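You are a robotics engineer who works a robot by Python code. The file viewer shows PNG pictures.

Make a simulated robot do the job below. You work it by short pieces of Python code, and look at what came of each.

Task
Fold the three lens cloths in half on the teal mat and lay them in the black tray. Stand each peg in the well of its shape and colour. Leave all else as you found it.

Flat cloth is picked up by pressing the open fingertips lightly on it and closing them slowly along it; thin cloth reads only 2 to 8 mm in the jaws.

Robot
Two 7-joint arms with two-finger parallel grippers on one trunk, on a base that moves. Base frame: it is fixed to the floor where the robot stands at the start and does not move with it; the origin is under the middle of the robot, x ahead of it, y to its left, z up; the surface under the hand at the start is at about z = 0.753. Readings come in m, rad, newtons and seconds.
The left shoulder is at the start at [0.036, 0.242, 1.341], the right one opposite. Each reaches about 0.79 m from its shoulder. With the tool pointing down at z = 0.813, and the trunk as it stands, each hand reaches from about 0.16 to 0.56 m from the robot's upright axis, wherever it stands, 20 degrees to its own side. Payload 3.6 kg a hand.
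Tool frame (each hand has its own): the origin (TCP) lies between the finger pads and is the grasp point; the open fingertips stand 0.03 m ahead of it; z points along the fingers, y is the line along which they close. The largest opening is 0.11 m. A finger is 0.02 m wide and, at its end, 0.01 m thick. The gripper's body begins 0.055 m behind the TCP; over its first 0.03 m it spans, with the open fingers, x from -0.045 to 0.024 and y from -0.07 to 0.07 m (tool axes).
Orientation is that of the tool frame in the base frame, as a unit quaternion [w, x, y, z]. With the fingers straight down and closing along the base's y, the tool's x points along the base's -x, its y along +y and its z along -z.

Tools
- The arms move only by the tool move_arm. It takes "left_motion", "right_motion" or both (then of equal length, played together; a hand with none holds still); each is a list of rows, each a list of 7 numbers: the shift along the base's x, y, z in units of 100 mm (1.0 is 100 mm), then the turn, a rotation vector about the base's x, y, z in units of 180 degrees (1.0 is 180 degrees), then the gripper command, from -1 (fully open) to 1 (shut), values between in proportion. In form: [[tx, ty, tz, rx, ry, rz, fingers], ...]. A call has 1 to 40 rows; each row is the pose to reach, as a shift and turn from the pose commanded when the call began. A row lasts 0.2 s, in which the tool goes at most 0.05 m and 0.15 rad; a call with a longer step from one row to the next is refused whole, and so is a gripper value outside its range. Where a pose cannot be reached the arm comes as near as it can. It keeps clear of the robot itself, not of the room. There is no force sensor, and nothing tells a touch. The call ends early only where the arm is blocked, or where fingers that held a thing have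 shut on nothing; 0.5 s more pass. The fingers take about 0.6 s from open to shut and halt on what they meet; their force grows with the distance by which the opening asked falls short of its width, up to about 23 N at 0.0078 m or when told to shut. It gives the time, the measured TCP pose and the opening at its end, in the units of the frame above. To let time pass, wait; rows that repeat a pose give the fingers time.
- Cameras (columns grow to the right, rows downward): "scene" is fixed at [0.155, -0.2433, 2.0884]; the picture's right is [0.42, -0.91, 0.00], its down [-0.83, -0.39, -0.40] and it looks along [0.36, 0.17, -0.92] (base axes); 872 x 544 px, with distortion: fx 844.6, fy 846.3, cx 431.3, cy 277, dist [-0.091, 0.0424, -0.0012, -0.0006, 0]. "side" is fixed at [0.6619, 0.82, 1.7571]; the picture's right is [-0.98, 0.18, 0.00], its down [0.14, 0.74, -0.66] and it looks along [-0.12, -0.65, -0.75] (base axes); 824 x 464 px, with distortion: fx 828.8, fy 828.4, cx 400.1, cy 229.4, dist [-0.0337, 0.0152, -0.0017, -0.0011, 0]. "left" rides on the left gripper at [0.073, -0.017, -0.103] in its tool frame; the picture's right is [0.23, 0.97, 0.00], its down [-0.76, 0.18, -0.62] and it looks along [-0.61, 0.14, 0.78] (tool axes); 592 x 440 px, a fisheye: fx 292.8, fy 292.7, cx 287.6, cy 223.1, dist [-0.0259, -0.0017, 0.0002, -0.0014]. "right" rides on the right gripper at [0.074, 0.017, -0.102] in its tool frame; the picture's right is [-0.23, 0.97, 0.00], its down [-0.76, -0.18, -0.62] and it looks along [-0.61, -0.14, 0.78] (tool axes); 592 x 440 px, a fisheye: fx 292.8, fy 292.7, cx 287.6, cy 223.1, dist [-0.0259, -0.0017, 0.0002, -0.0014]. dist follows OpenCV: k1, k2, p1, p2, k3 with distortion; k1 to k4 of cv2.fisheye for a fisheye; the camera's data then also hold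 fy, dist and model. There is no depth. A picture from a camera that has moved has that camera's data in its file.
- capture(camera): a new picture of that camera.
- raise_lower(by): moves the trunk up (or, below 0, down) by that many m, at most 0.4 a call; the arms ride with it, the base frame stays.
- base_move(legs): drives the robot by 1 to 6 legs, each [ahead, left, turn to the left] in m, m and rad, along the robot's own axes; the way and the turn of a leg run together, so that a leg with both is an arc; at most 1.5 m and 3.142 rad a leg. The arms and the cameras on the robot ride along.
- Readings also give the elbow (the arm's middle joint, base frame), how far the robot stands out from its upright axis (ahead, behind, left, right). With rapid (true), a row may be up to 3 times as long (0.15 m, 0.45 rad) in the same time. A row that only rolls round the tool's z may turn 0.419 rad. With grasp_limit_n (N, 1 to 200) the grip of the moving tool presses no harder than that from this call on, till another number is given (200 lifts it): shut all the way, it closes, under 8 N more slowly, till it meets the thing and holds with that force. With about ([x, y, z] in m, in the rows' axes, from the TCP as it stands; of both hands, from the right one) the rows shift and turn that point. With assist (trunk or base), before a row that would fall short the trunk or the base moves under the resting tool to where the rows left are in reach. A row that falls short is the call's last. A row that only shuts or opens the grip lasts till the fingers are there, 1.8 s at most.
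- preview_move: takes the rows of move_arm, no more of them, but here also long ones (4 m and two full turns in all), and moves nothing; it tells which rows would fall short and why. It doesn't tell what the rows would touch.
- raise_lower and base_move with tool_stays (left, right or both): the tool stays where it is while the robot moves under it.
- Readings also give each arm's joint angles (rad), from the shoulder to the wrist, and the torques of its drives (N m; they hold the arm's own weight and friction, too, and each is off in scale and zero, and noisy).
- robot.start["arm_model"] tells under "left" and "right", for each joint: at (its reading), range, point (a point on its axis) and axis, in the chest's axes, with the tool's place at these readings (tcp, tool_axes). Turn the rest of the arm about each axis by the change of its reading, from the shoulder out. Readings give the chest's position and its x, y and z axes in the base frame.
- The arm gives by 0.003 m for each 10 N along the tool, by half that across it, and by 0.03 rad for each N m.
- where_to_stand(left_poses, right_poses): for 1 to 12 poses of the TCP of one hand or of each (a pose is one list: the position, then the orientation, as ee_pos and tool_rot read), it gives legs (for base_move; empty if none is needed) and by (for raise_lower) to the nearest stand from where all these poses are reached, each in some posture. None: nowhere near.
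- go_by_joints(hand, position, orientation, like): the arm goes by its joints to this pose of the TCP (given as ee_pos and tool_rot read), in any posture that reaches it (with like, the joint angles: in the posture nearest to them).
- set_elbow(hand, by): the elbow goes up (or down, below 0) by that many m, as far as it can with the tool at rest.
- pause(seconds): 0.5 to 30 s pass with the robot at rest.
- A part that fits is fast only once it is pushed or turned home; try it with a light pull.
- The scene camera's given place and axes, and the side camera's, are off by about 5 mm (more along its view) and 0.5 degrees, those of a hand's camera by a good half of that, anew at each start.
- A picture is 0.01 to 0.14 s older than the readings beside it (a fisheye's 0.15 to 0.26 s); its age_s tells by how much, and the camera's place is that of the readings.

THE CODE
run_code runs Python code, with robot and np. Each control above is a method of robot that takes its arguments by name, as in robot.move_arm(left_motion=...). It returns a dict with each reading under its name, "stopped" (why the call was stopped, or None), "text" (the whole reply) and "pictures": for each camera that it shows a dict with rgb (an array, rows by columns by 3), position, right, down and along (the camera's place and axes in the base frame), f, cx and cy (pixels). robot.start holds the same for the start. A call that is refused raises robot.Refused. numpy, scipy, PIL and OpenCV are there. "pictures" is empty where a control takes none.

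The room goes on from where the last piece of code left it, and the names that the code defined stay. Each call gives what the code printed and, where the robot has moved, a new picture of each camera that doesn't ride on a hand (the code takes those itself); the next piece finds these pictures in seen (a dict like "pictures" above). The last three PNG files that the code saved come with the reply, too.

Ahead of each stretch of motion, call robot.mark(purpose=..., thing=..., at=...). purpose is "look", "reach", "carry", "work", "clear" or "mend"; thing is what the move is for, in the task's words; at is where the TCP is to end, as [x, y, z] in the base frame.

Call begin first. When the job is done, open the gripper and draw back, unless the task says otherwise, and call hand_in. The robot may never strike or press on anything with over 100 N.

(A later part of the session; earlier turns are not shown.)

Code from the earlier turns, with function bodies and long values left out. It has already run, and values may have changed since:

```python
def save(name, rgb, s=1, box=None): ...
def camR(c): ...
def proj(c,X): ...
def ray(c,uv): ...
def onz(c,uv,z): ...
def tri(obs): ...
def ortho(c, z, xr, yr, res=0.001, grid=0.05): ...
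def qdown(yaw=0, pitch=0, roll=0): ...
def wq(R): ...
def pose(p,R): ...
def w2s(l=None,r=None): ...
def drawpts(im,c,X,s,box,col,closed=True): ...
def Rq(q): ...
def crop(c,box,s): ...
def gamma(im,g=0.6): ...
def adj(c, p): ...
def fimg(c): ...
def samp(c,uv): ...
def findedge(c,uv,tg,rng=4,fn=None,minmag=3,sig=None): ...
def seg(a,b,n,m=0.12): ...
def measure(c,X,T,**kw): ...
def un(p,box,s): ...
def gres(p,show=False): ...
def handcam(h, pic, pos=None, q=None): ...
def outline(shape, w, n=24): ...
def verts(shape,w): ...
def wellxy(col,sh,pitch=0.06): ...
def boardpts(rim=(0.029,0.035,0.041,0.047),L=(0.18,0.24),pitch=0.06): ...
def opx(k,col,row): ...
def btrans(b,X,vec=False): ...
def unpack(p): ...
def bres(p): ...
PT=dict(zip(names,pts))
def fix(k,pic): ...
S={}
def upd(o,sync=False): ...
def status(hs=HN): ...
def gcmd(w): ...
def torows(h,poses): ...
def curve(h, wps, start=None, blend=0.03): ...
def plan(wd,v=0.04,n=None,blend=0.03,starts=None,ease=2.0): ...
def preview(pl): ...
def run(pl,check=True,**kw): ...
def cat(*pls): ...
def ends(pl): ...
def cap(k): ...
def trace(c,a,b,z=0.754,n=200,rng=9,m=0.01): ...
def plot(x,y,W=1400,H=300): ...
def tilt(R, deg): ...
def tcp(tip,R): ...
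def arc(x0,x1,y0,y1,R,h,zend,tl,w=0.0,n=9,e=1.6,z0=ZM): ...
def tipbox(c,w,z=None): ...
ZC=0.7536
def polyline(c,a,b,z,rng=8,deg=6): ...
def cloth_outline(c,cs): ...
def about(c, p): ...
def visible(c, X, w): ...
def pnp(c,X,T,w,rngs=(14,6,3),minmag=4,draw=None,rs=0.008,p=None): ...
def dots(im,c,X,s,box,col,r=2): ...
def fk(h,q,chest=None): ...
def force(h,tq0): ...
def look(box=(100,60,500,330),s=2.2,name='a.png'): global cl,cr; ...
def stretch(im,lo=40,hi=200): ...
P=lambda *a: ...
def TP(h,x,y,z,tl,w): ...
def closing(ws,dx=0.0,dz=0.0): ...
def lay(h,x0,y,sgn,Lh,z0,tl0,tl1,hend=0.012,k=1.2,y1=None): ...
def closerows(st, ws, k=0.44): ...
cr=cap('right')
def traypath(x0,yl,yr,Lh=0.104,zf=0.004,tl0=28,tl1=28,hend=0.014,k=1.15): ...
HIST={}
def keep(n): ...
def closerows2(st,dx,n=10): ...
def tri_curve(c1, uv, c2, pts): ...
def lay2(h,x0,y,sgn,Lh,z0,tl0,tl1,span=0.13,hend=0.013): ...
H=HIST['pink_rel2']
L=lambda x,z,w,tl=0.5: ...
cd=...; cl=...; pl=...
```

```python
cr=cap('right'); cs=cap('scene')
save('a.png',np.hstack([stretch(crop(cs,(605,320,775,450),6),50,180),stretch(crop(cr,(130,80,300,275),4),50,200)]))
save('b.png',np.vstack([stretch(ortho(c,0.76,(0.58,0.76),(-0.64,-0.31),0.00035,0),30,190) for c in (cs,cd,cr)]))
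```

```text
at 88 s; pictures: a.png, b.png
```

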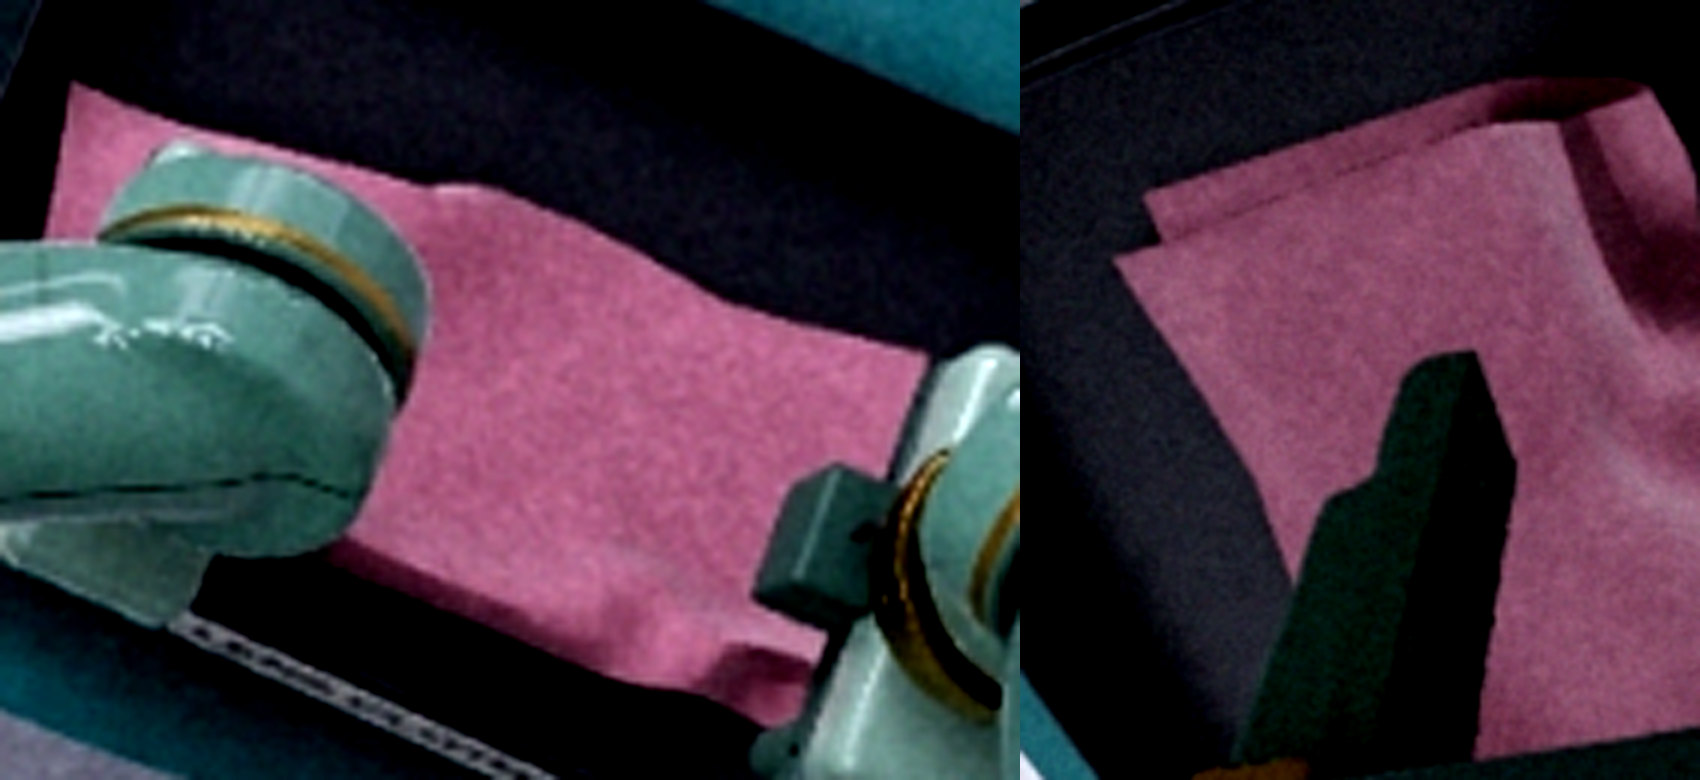

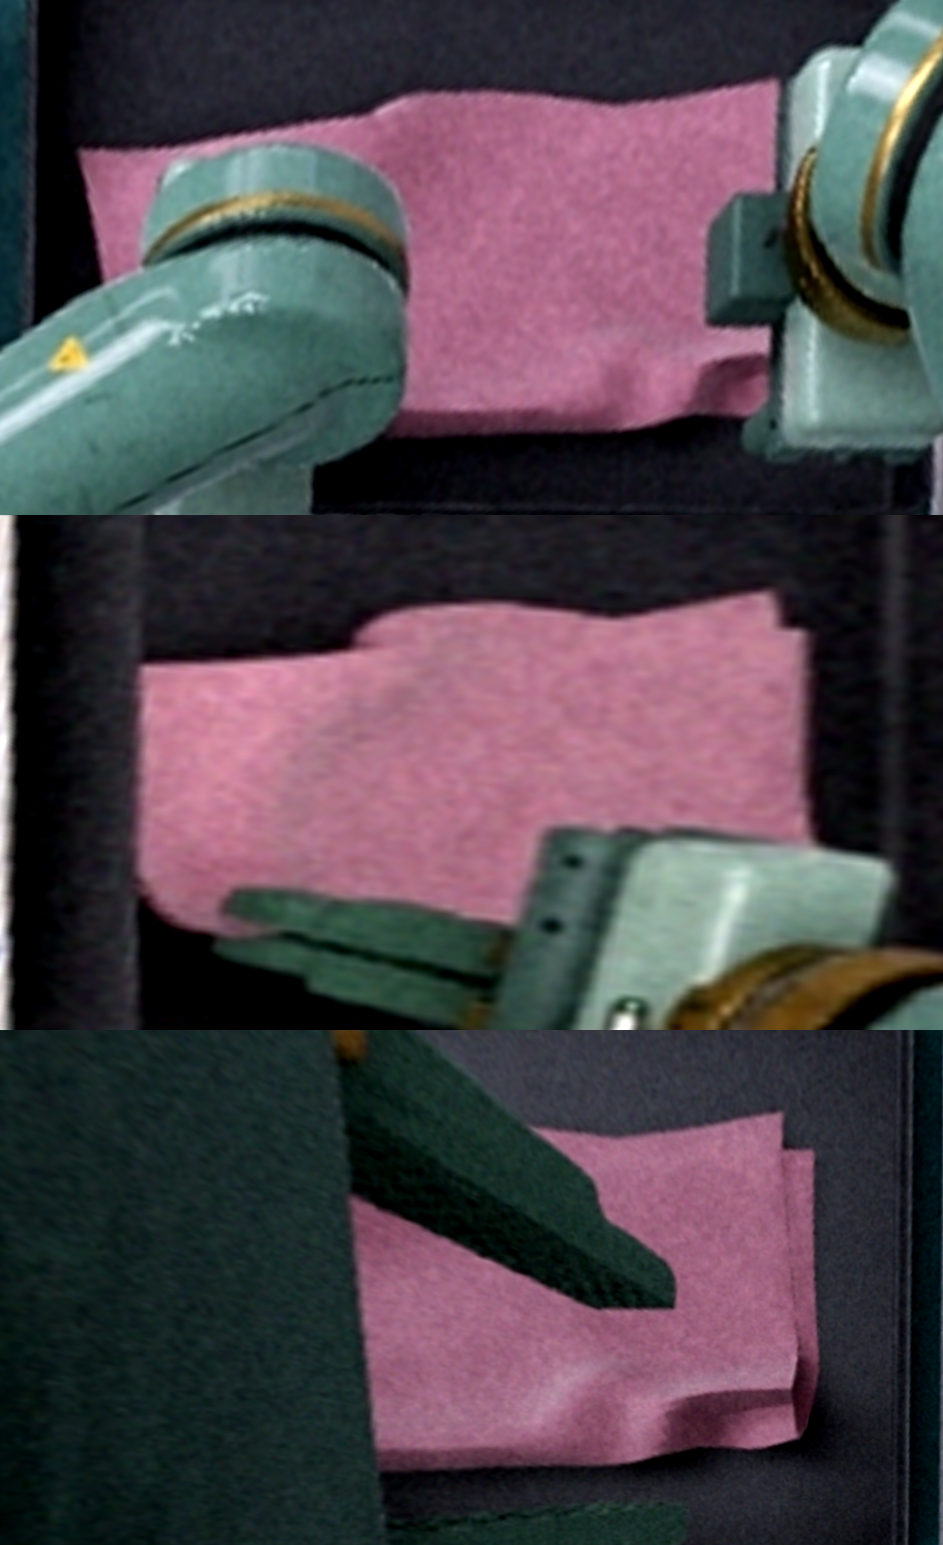

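```python
robot.mark(purpose='mend',thing='pink lens cloth in the tray, tucked edge',at=[0.633,-0.560,0.79])
Rr=lambda x,z,w,tl=0.5: TP('right',x,-0.560,z,tl,w)
pl=plan({'right':[Rr(0.624,0.798,0.042),Rr(0.624,0.778,0.042),Rr(0.624,0.7575,0.042)]},v=0.016,blend=0.006)
pl['right']+=[Rr(0.624,0.7573,0.042),Rr(0.624,0.7572,0.037),Rr(0.6245,0.7573,0.032),Rr(0.625,0.7574,0.027),Rr(0.626,0.7575,0.022),Rr(0.628,0.7576,0.017),Rr(0.630,0.7577,0.011),Rr(0.633,0.758,0.0),Rr(0.6335,0.7585,0.0)]
run(pl); status(['right'])
look((130,20,470,280),2.6,'b.png')
if min(S['left_gripper_width'],S['right_gripper_width'])>0.001:
    pl=plan({'left':[TP('left',0.645,-0.376,0.81,14,0),TP('left',0.72,-0.377,0.885,22,0),TP('left',0.79,-0.377,0.912,30,0),TP('left',0.812,-0.377,0.895,32,0)],
             'right':[TP('right',0.650,-0.562,0.805,6,0),TP('right',0.72,-0.567,0.887,20,0),TP('right',0.79,-0.568,0.914,30,0),TP('right',0.812,-0.568,0.897,32,0)]},v=0.028,blend=0.02)
    run(pl); status()
    look((100,0,500,300),2.2); keep('pink_hang3')
    save('c.png',np.hstack([gamma(crop(HIST['pink_hang3']['side'],(140,0,310,150),5),0.7),gamma(crop(HIST['pink_hang3']['scene'],(640,240,850,390),5),0.7)]))
```

```text
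t 91.7 stopped None base [0.0447, -0.4593, 0.012] chest [0.1157, -0.4577, 1.132] [0.9795, 0.0105, -0.2011]
right [0.6325, -0.559, 0.7908] err mm [-0.7  1.   2.3] deg [-0.2  0.1 -0.3] w 0.0028 elbow [0.3659, -0.6549, 0.918] 
   q [0.939, -0.106, -0.318, 1.162, 2.358, 2.416, 1.016] tq [13.3, -1.45, -1.31, 4.3, -0.07, -0.03, -0.03]
t 94.4 stopped None base [0.0447, -0.4593, 0.012] chest [0.1164, -0.4578, 1.1319] [0.9794, 0.0105, -0.2019]
left [0.7955, -0.3764, 0.9209] err mm [-0.6  0.6  0.5] deg [ 0.1  0.2 -0.1] w 0.0025 elbow [0.44, -0.24, 1.0711] 
   q [1.55, -0.003, -1.117, 0.663, 1.166, -1.421, -0.538] tq [17.43, -1.11, 4.83, 3.95, -0.21, 0.35, 0.12]
right [0.7957, -0.5671, 0.9219] err mm [-0.4  0.9 -0.5] deg [ 0.2  0.2 -0.1] w 0.0028 elbow [0.4209, -0.628, 1.0129] 
   q [1.293, -0.216, -0.054, 0.817, 2.484, 1.644, 1.281] tq [19.14, -1.18, -2.86, 7.11, -0.2, -0.14, -0.06]
at 95 s; pictures: scene, side, b.png, a.png, c.png
```

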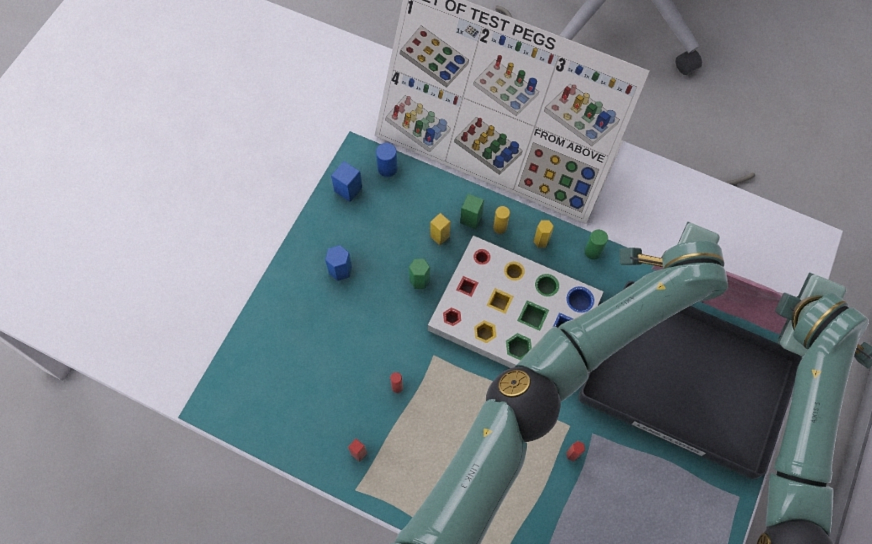

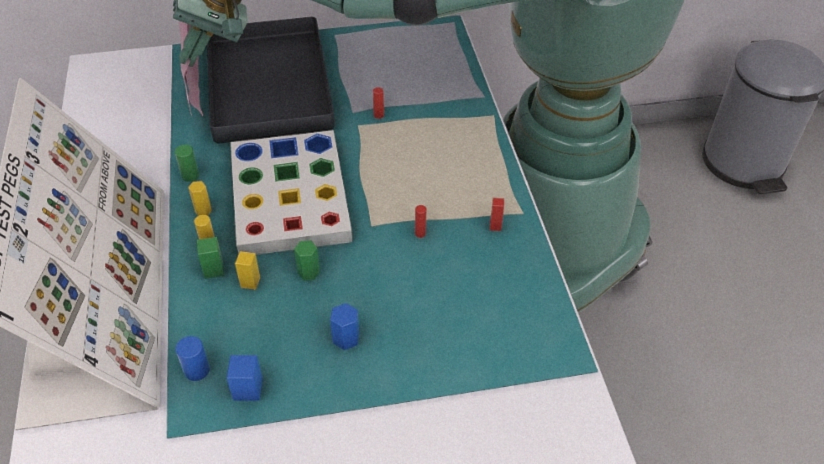

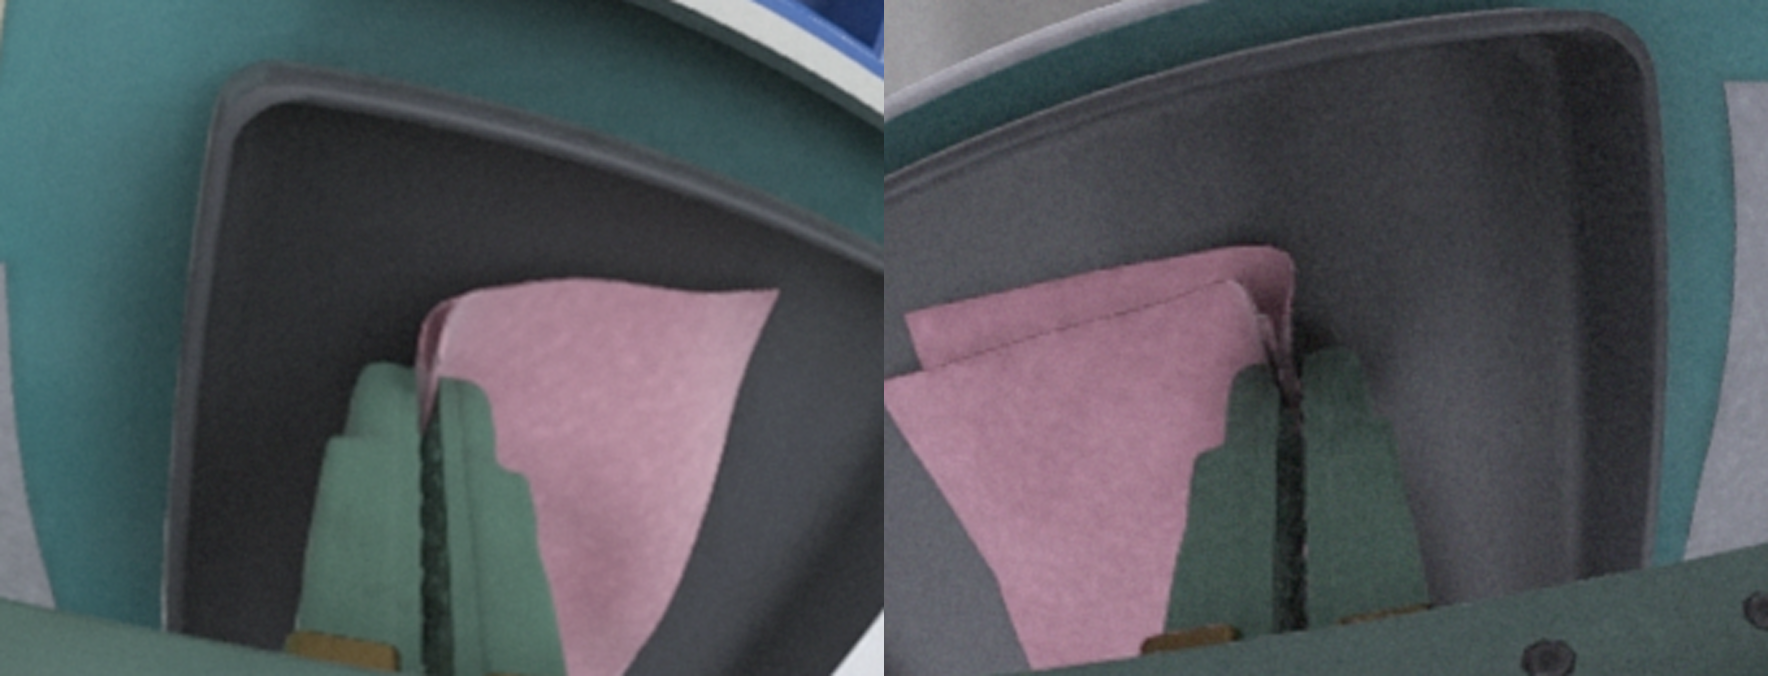

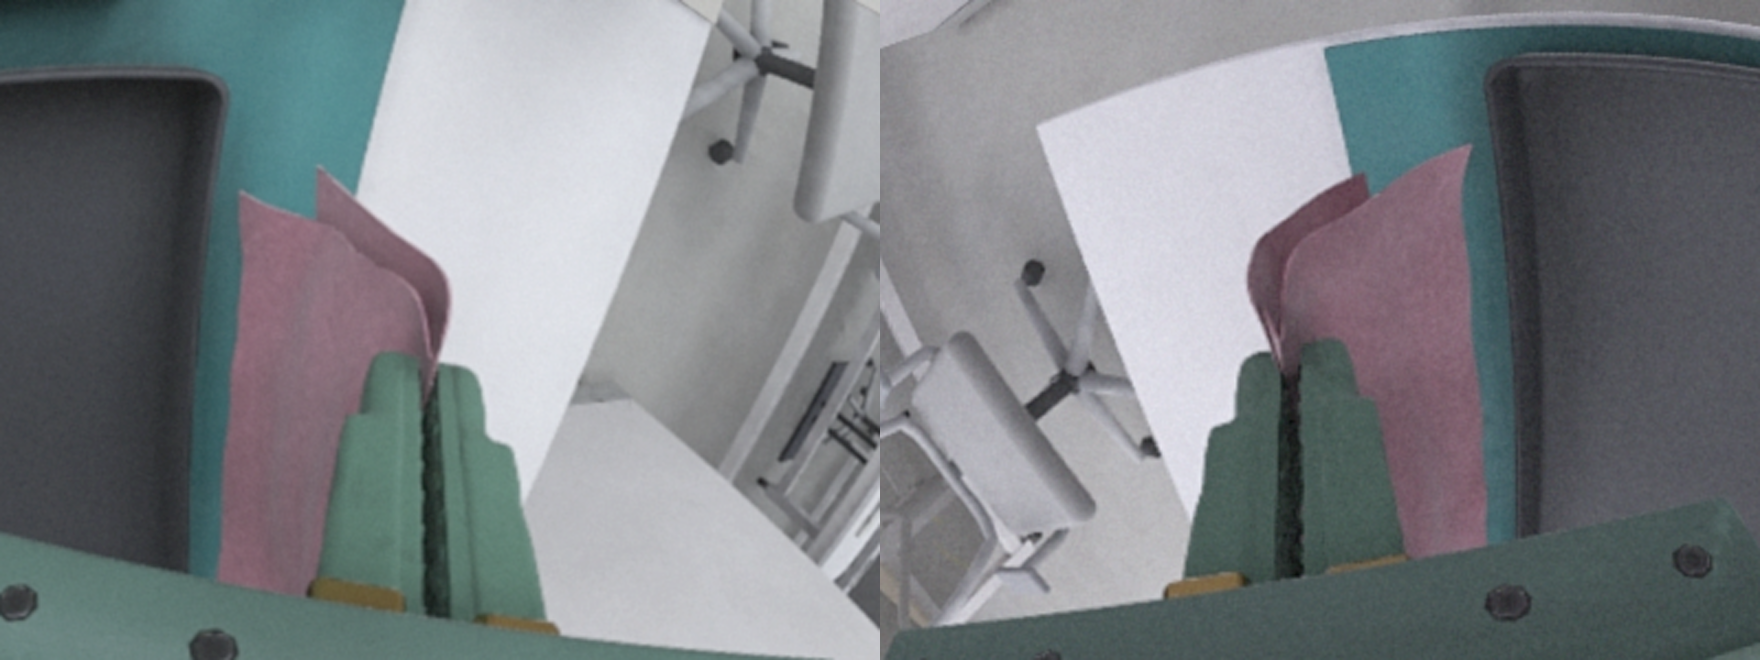

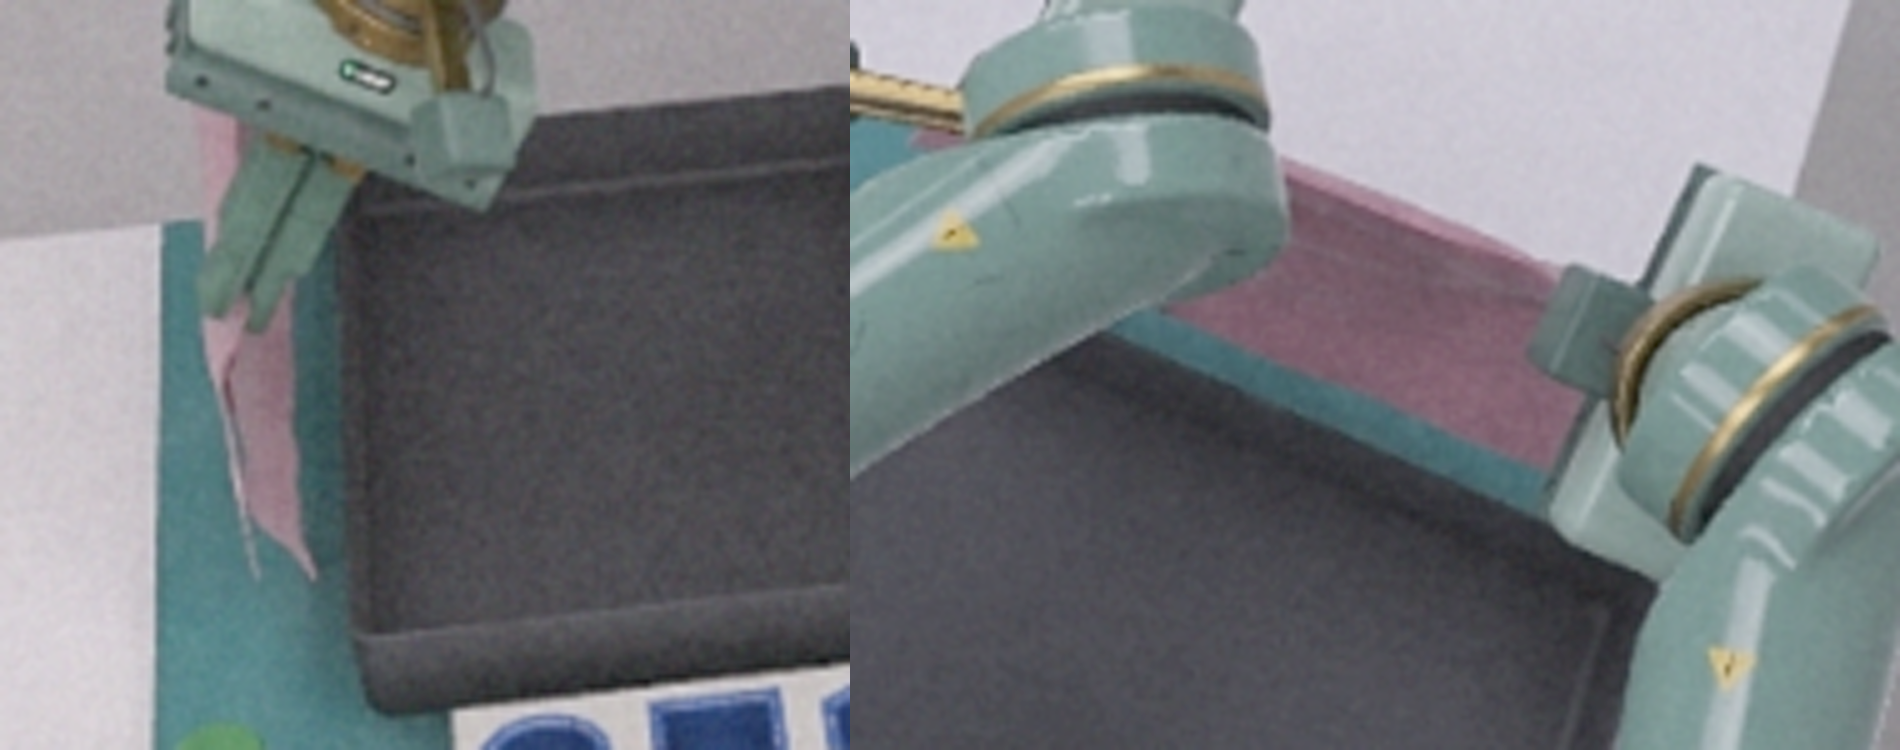

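```python
H=HIST['pink_hang3']
print(tri([(H['side'],un((259,580),(140,0),5)),(cl,un((319,165),(100,0),2.2))]))
print(tri([(H['side'],un((315,580),(140,0),5)),(cl,un((240,190),(100,0),2.2))]))
def comb(yl,yr,zf=0.0,xe=0.655,Lh=0.092):
    wd={}
    for h,y,dz in (('left',yl,0),('right',yr,0.0025)):
        wd[h]=[TP(h,0.805,y,0.793+Lh-0.024+dz,31,0),TP(h,0.765,y,0.793+Lh-0.040+dz,27,0),TP(h,0.722,y,0.822+dz+zf*0.6,22,0),TP(h,0.69,y,0.795+dz+zf,20,0),TP(h,xe,y,0.771+dz+zf,20,0)]
    return wd
pl=plan(comb(-0.377,-0.568),v=0.016,blend=0.01); print(len(pl['left']))
run(pl); status()
look((100,20,500,300),2.2); keep('pink_laid3')
save('b.png',np.vstack([gamma(ortho(c,0.76,(0.60,0.80),(-0.66,-0.29),0.0003,0.02),0.7) for c in (cl,cr)]))
save('c.png',np.hstack([stretch(crop(HIST['pink_laid3']['side'],(205,15,335,135),7),30,190),stretch(crop(HIST['pink_laid3']['scene'],(615,295,790,435),6),40,180)]))
```

```text
(array([ 0.82086789, -0.34212024,  0.80692966]), [array([-0.3, -0.1]), array([-0.7, -0.3])])
(array([ 0.80240185, -0.3554161 ,  0.792239  ]), [array([0.4, 0.1]), array([1. , 0.3])])
15
t 98.8 stopped None base [0.0447, -0.4593, 0.012] chest [0.1162, -0.4579, 1.1323] [0.9795, 0.0106, -0.2014]
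left [0.6447, -0.3766, 0.7991] err mm [-0.   0.4 -0.1] deg [ 0.  -0.  -0.1] w 0.0025 elbow [0.397, -0.1509, 0.974] 
   q [1.213, 0.288, -1.21, 1.396, 1.251, -1.733, -0.051] tq [15.19, -2.3, 8.67, 3.6, -0.01, -0.12, 0.03]
right [0.6445, -0.5681, 0.8006] err mm [-0.2 -0.1 -1.1] deg [-0.1  0.  -0. ] w 0.0028 elbow [0.3191, -0.6469, 0.879] 
   q [0.74, -0.14, -0.244, 1.477, 2.335, 2.093, 1.124] tq [14.62, -1.91, -2.13, 6.17, -0.17, 0.06, -0.08]
at 99 s; pictures: scene, side, a.png, b.png, c.png
```

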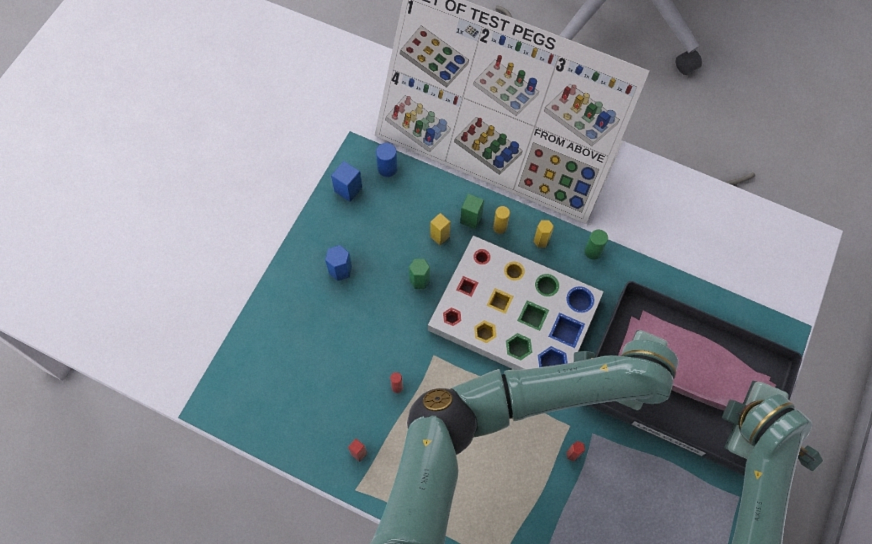

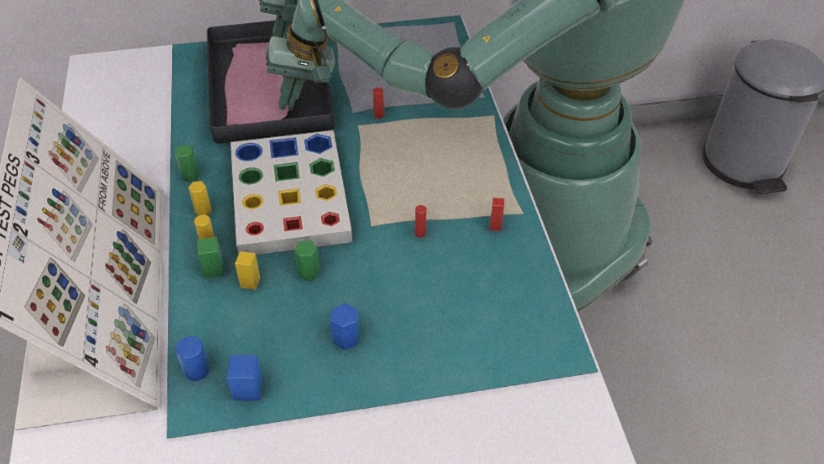

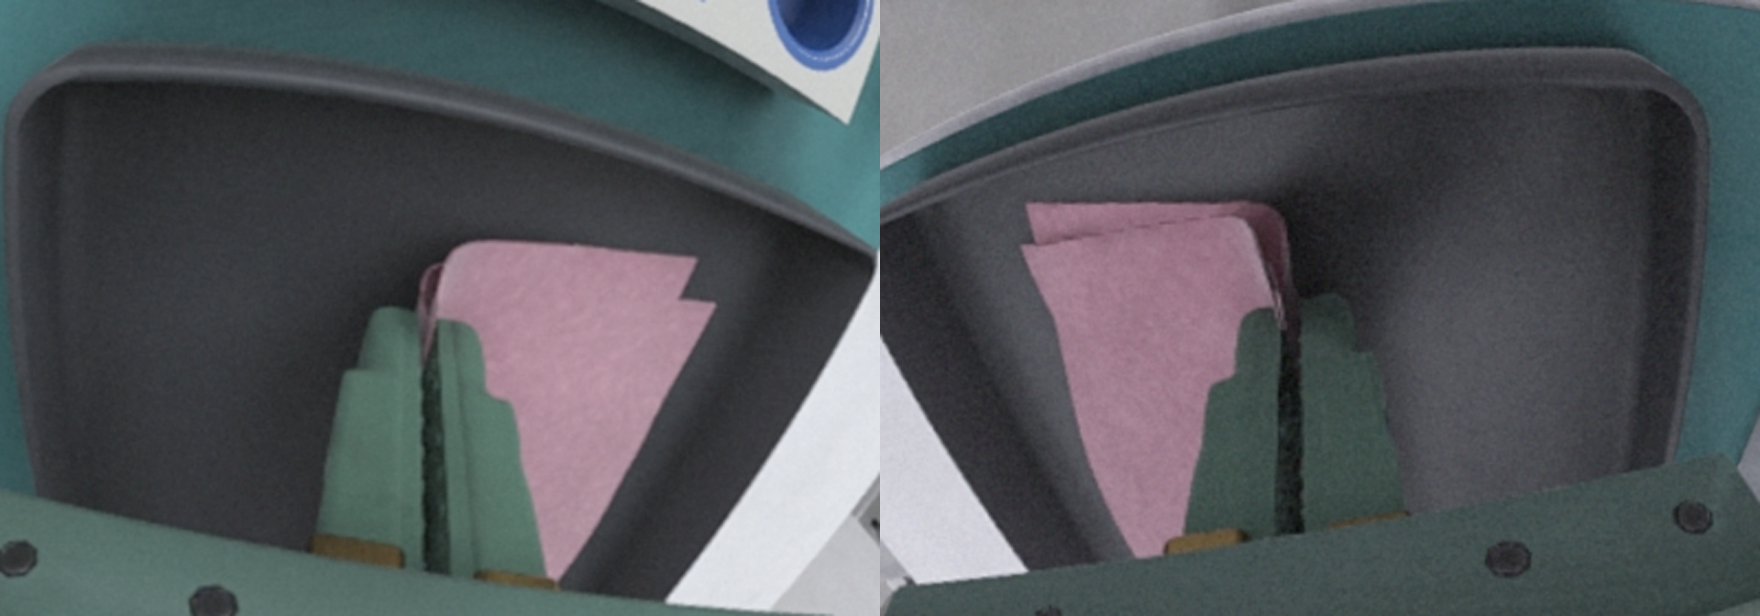

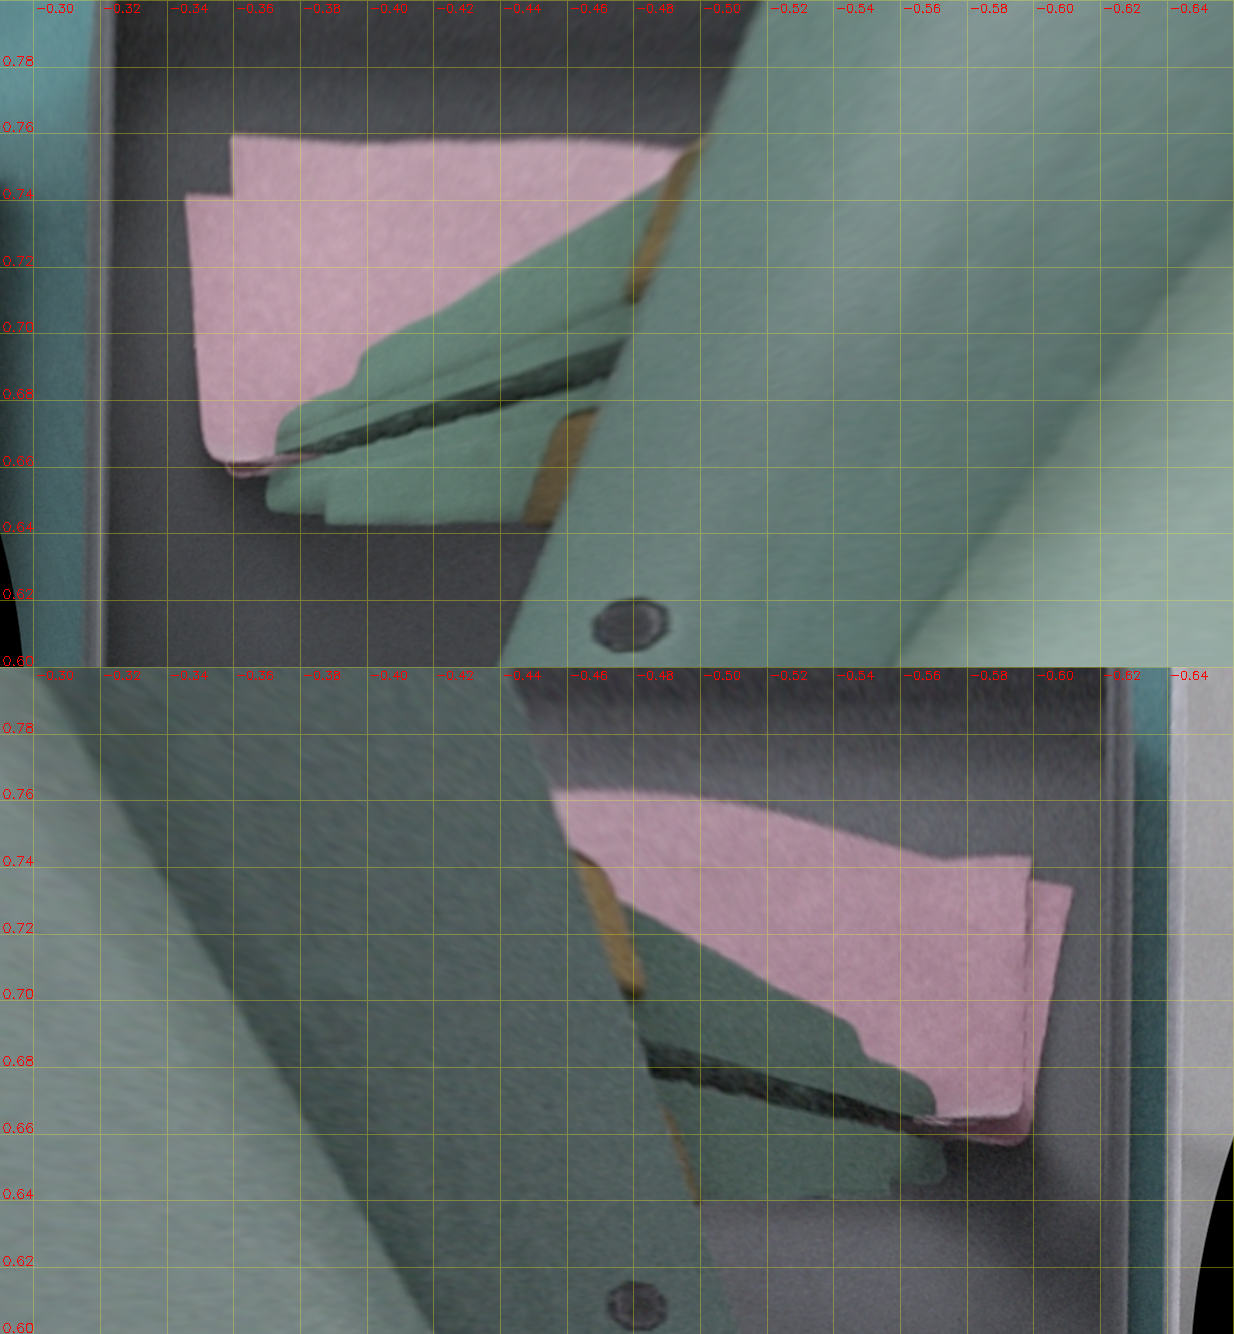

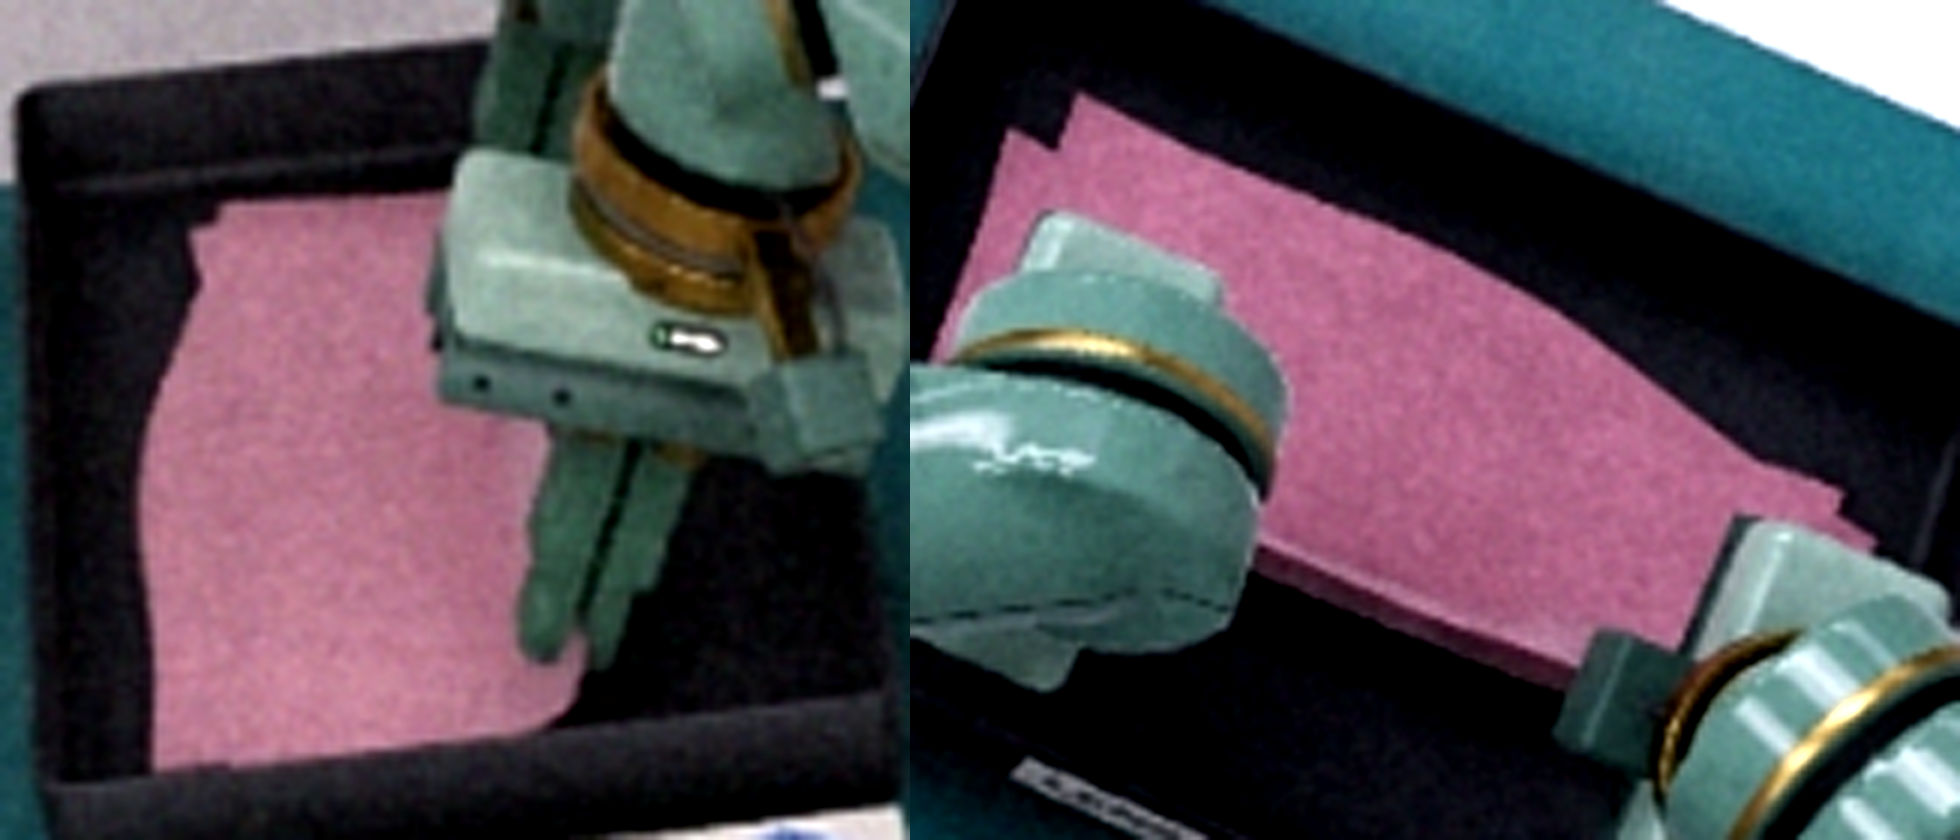

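```python
robot.mark(purpose='clear',thing='pink lens cloth in the tray',at=[0.62,-0.377,0.85])
p1=plan({'left':[TP('left',0.626,-0.377,0.774,10,0.046),TP('left',0.618,-0.379,0.825,6,0.046)],'right':[TP('right',0.626,-0.568,0.775,10,0.046),TP('right',0.618,-0.571,0.827,6,0.046)]},v=0.016,blend=0.006)
run(p1)
look((100,20,500,300),2.2,'c.png'); keep('pink_rel3')
save('b.png',np.vstack([gamma(ortho(c,0.76,(0.59,0.79),(-0.66,-0.29),0.0003,0.02),0.7) for c in (cl,cr)]))
p2=plan({'left':[TP('left',0.53,-0.392,0.832,3,0.048),TP('left',0.425,-0.392,0.80,0,0.048),TP('left',0.405,-0.392,0.772,0,0.048)],'right':[TP('right',0.53,-0.58,0.834,3,0.048),TP('right',0.425,-0.586,0.802,0,0.048),TP('right',0.405,-0.586,0.774,0,0.048)]},v=0.035,blend=0.02)
print(preview(p2))
```

```text
every row is in reach
at 101 s; pictures: scene, side, c.png, b.png
```

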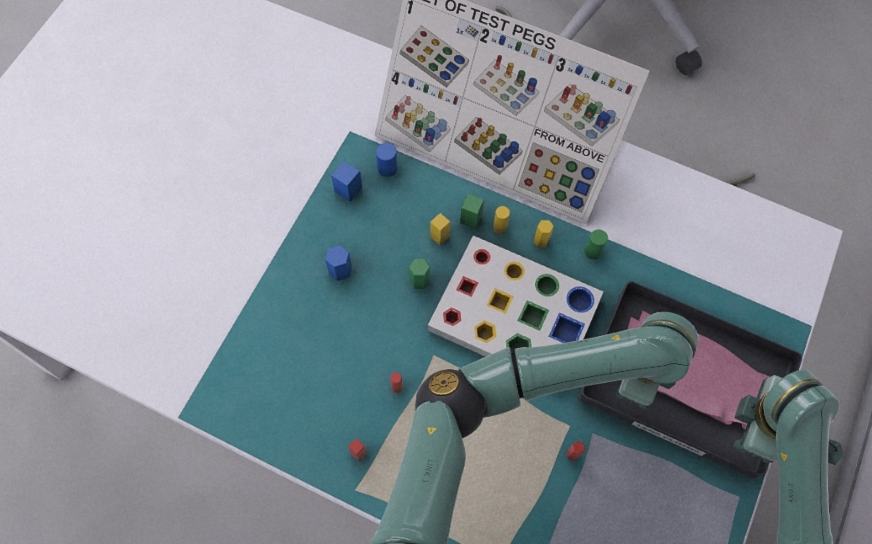

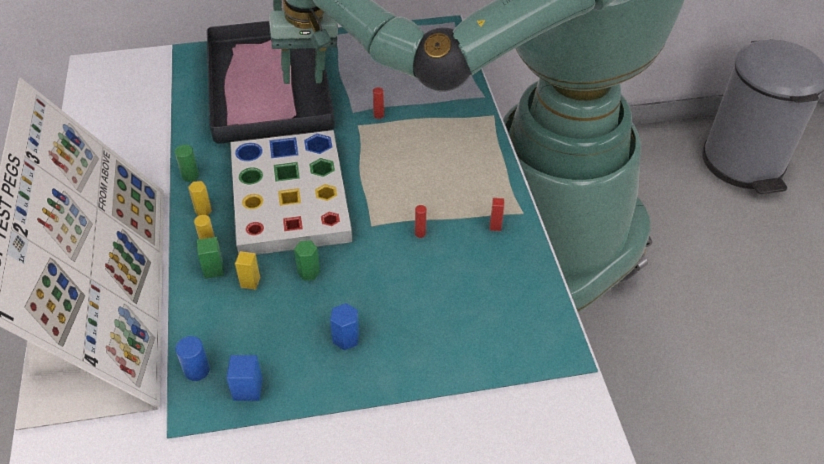

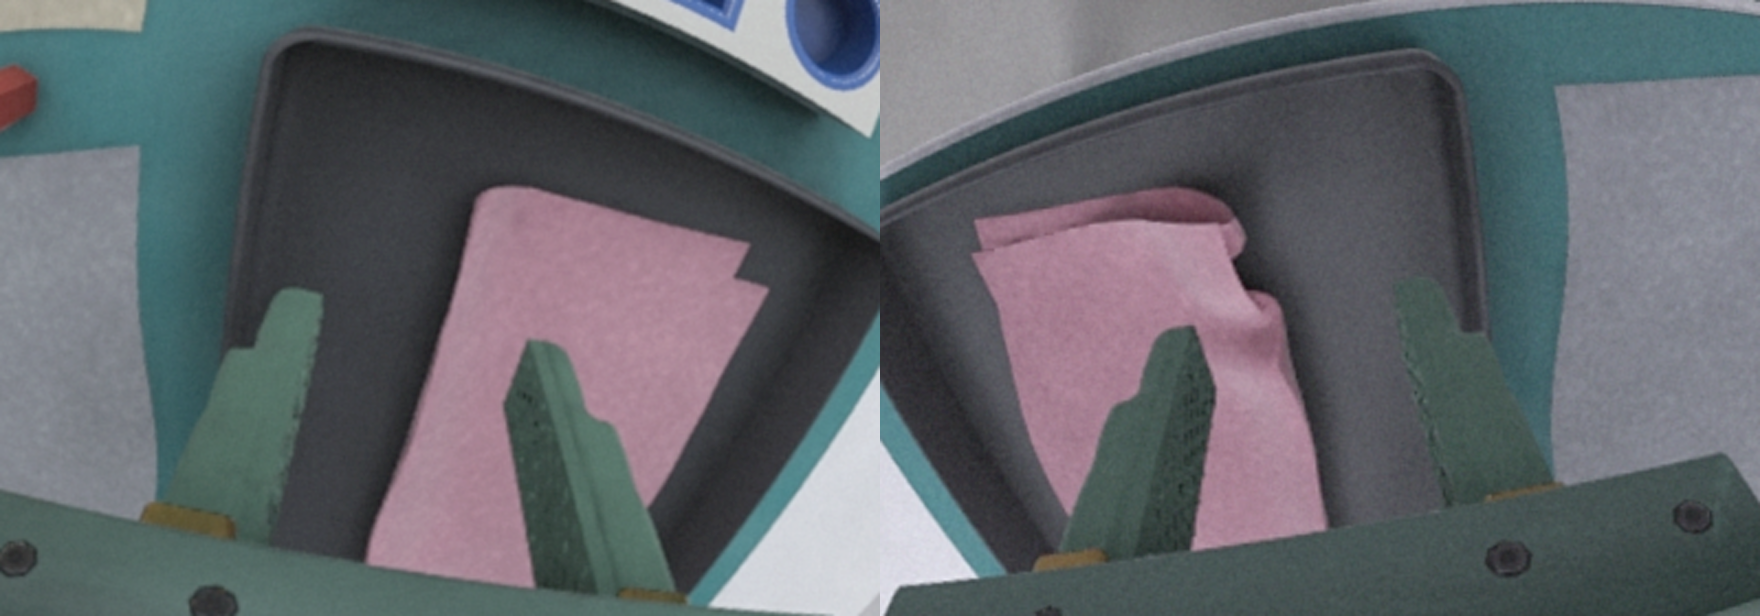

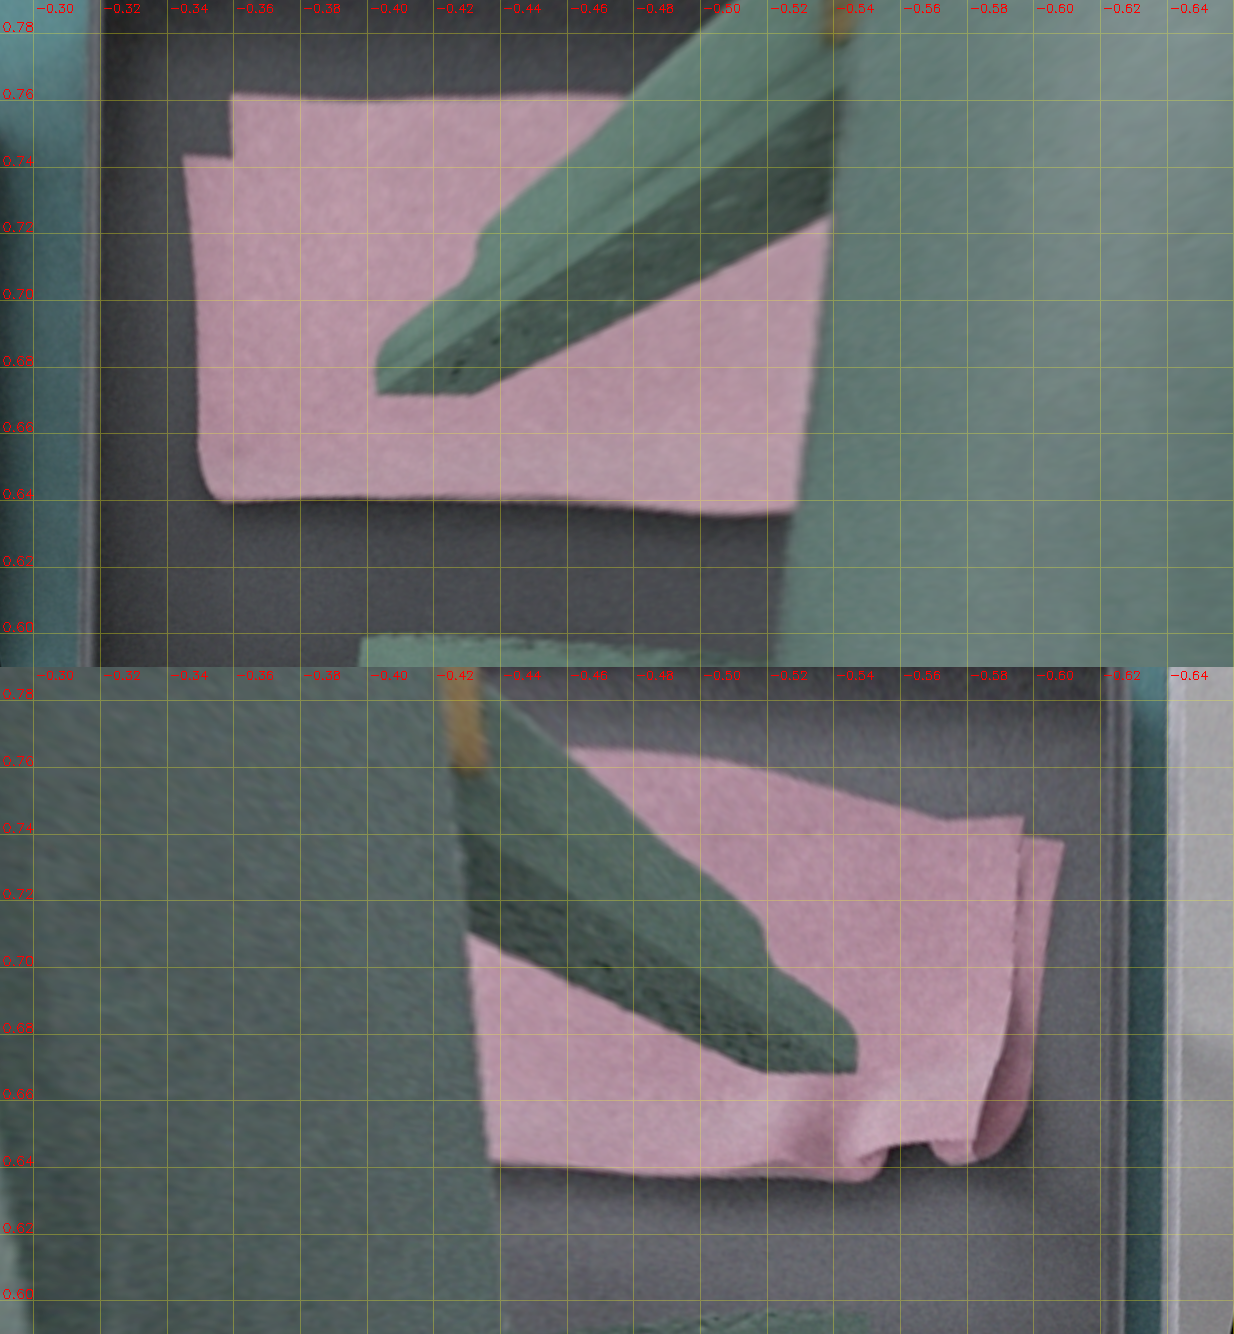

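```python
robot.mark(purpose='mend',thing='pink lens cloth in the tray, standing crease',at=[0.622,-0.566,0.795])
Rr=lambda x,z,w,tl=0: TP('right',x,-0.566,z,tl,w)
pl=plan({'right':[Rr(0.665,0.815,0.0,8),Rr(0.682,0.79,0.0,10),Rr(0.678,0.768,0.0,10),Rr(0.645,0.7645,0.0,5),Rr(0.622,0.764,0.0,2),Rr(0.615,0.80,0.0,2),Rr(0.60,0.828,0.03,3)]},v=0.016,blend=0.005)
print(len(pl['right']))
run(pl); status(['right'])
cr=cap('right'); cd=cap('side')
save('a.png',np.hstack([gamma(crop(cr,(130,40,350,260),4),0.8),stretch(crop(cd,(215,25,325,135),8),30,190)]))
save('b.png',gamma(ortho(cr,0.76,(0.59,0.79),(-0.66,-0.39),0.0003,0.02),0.7))
```

```text
16
t 104.6 stopped None base [0.0447, -0.4593, 0.012] chest [0.1162, -0.4579, 1.1322] [0.9794, 0.0106, -0.2015]
right [0.5976, -0.5663, 0.857] err mm [-0.8 -0.3 -1. ] deg [-0.1  0.  -0.2] w 0.0304 elbow [0.3739, -0.7171, 0.923] 
   q [0.977, 0.117, -0.572, 1.52, 2.353, 2.864, 0.932] tq [15.03, -0.72, 1.32, 4.86, 0.01, 0.19, -0.08]
at 105 s; pictures: scene, side, a.png, b.png
```

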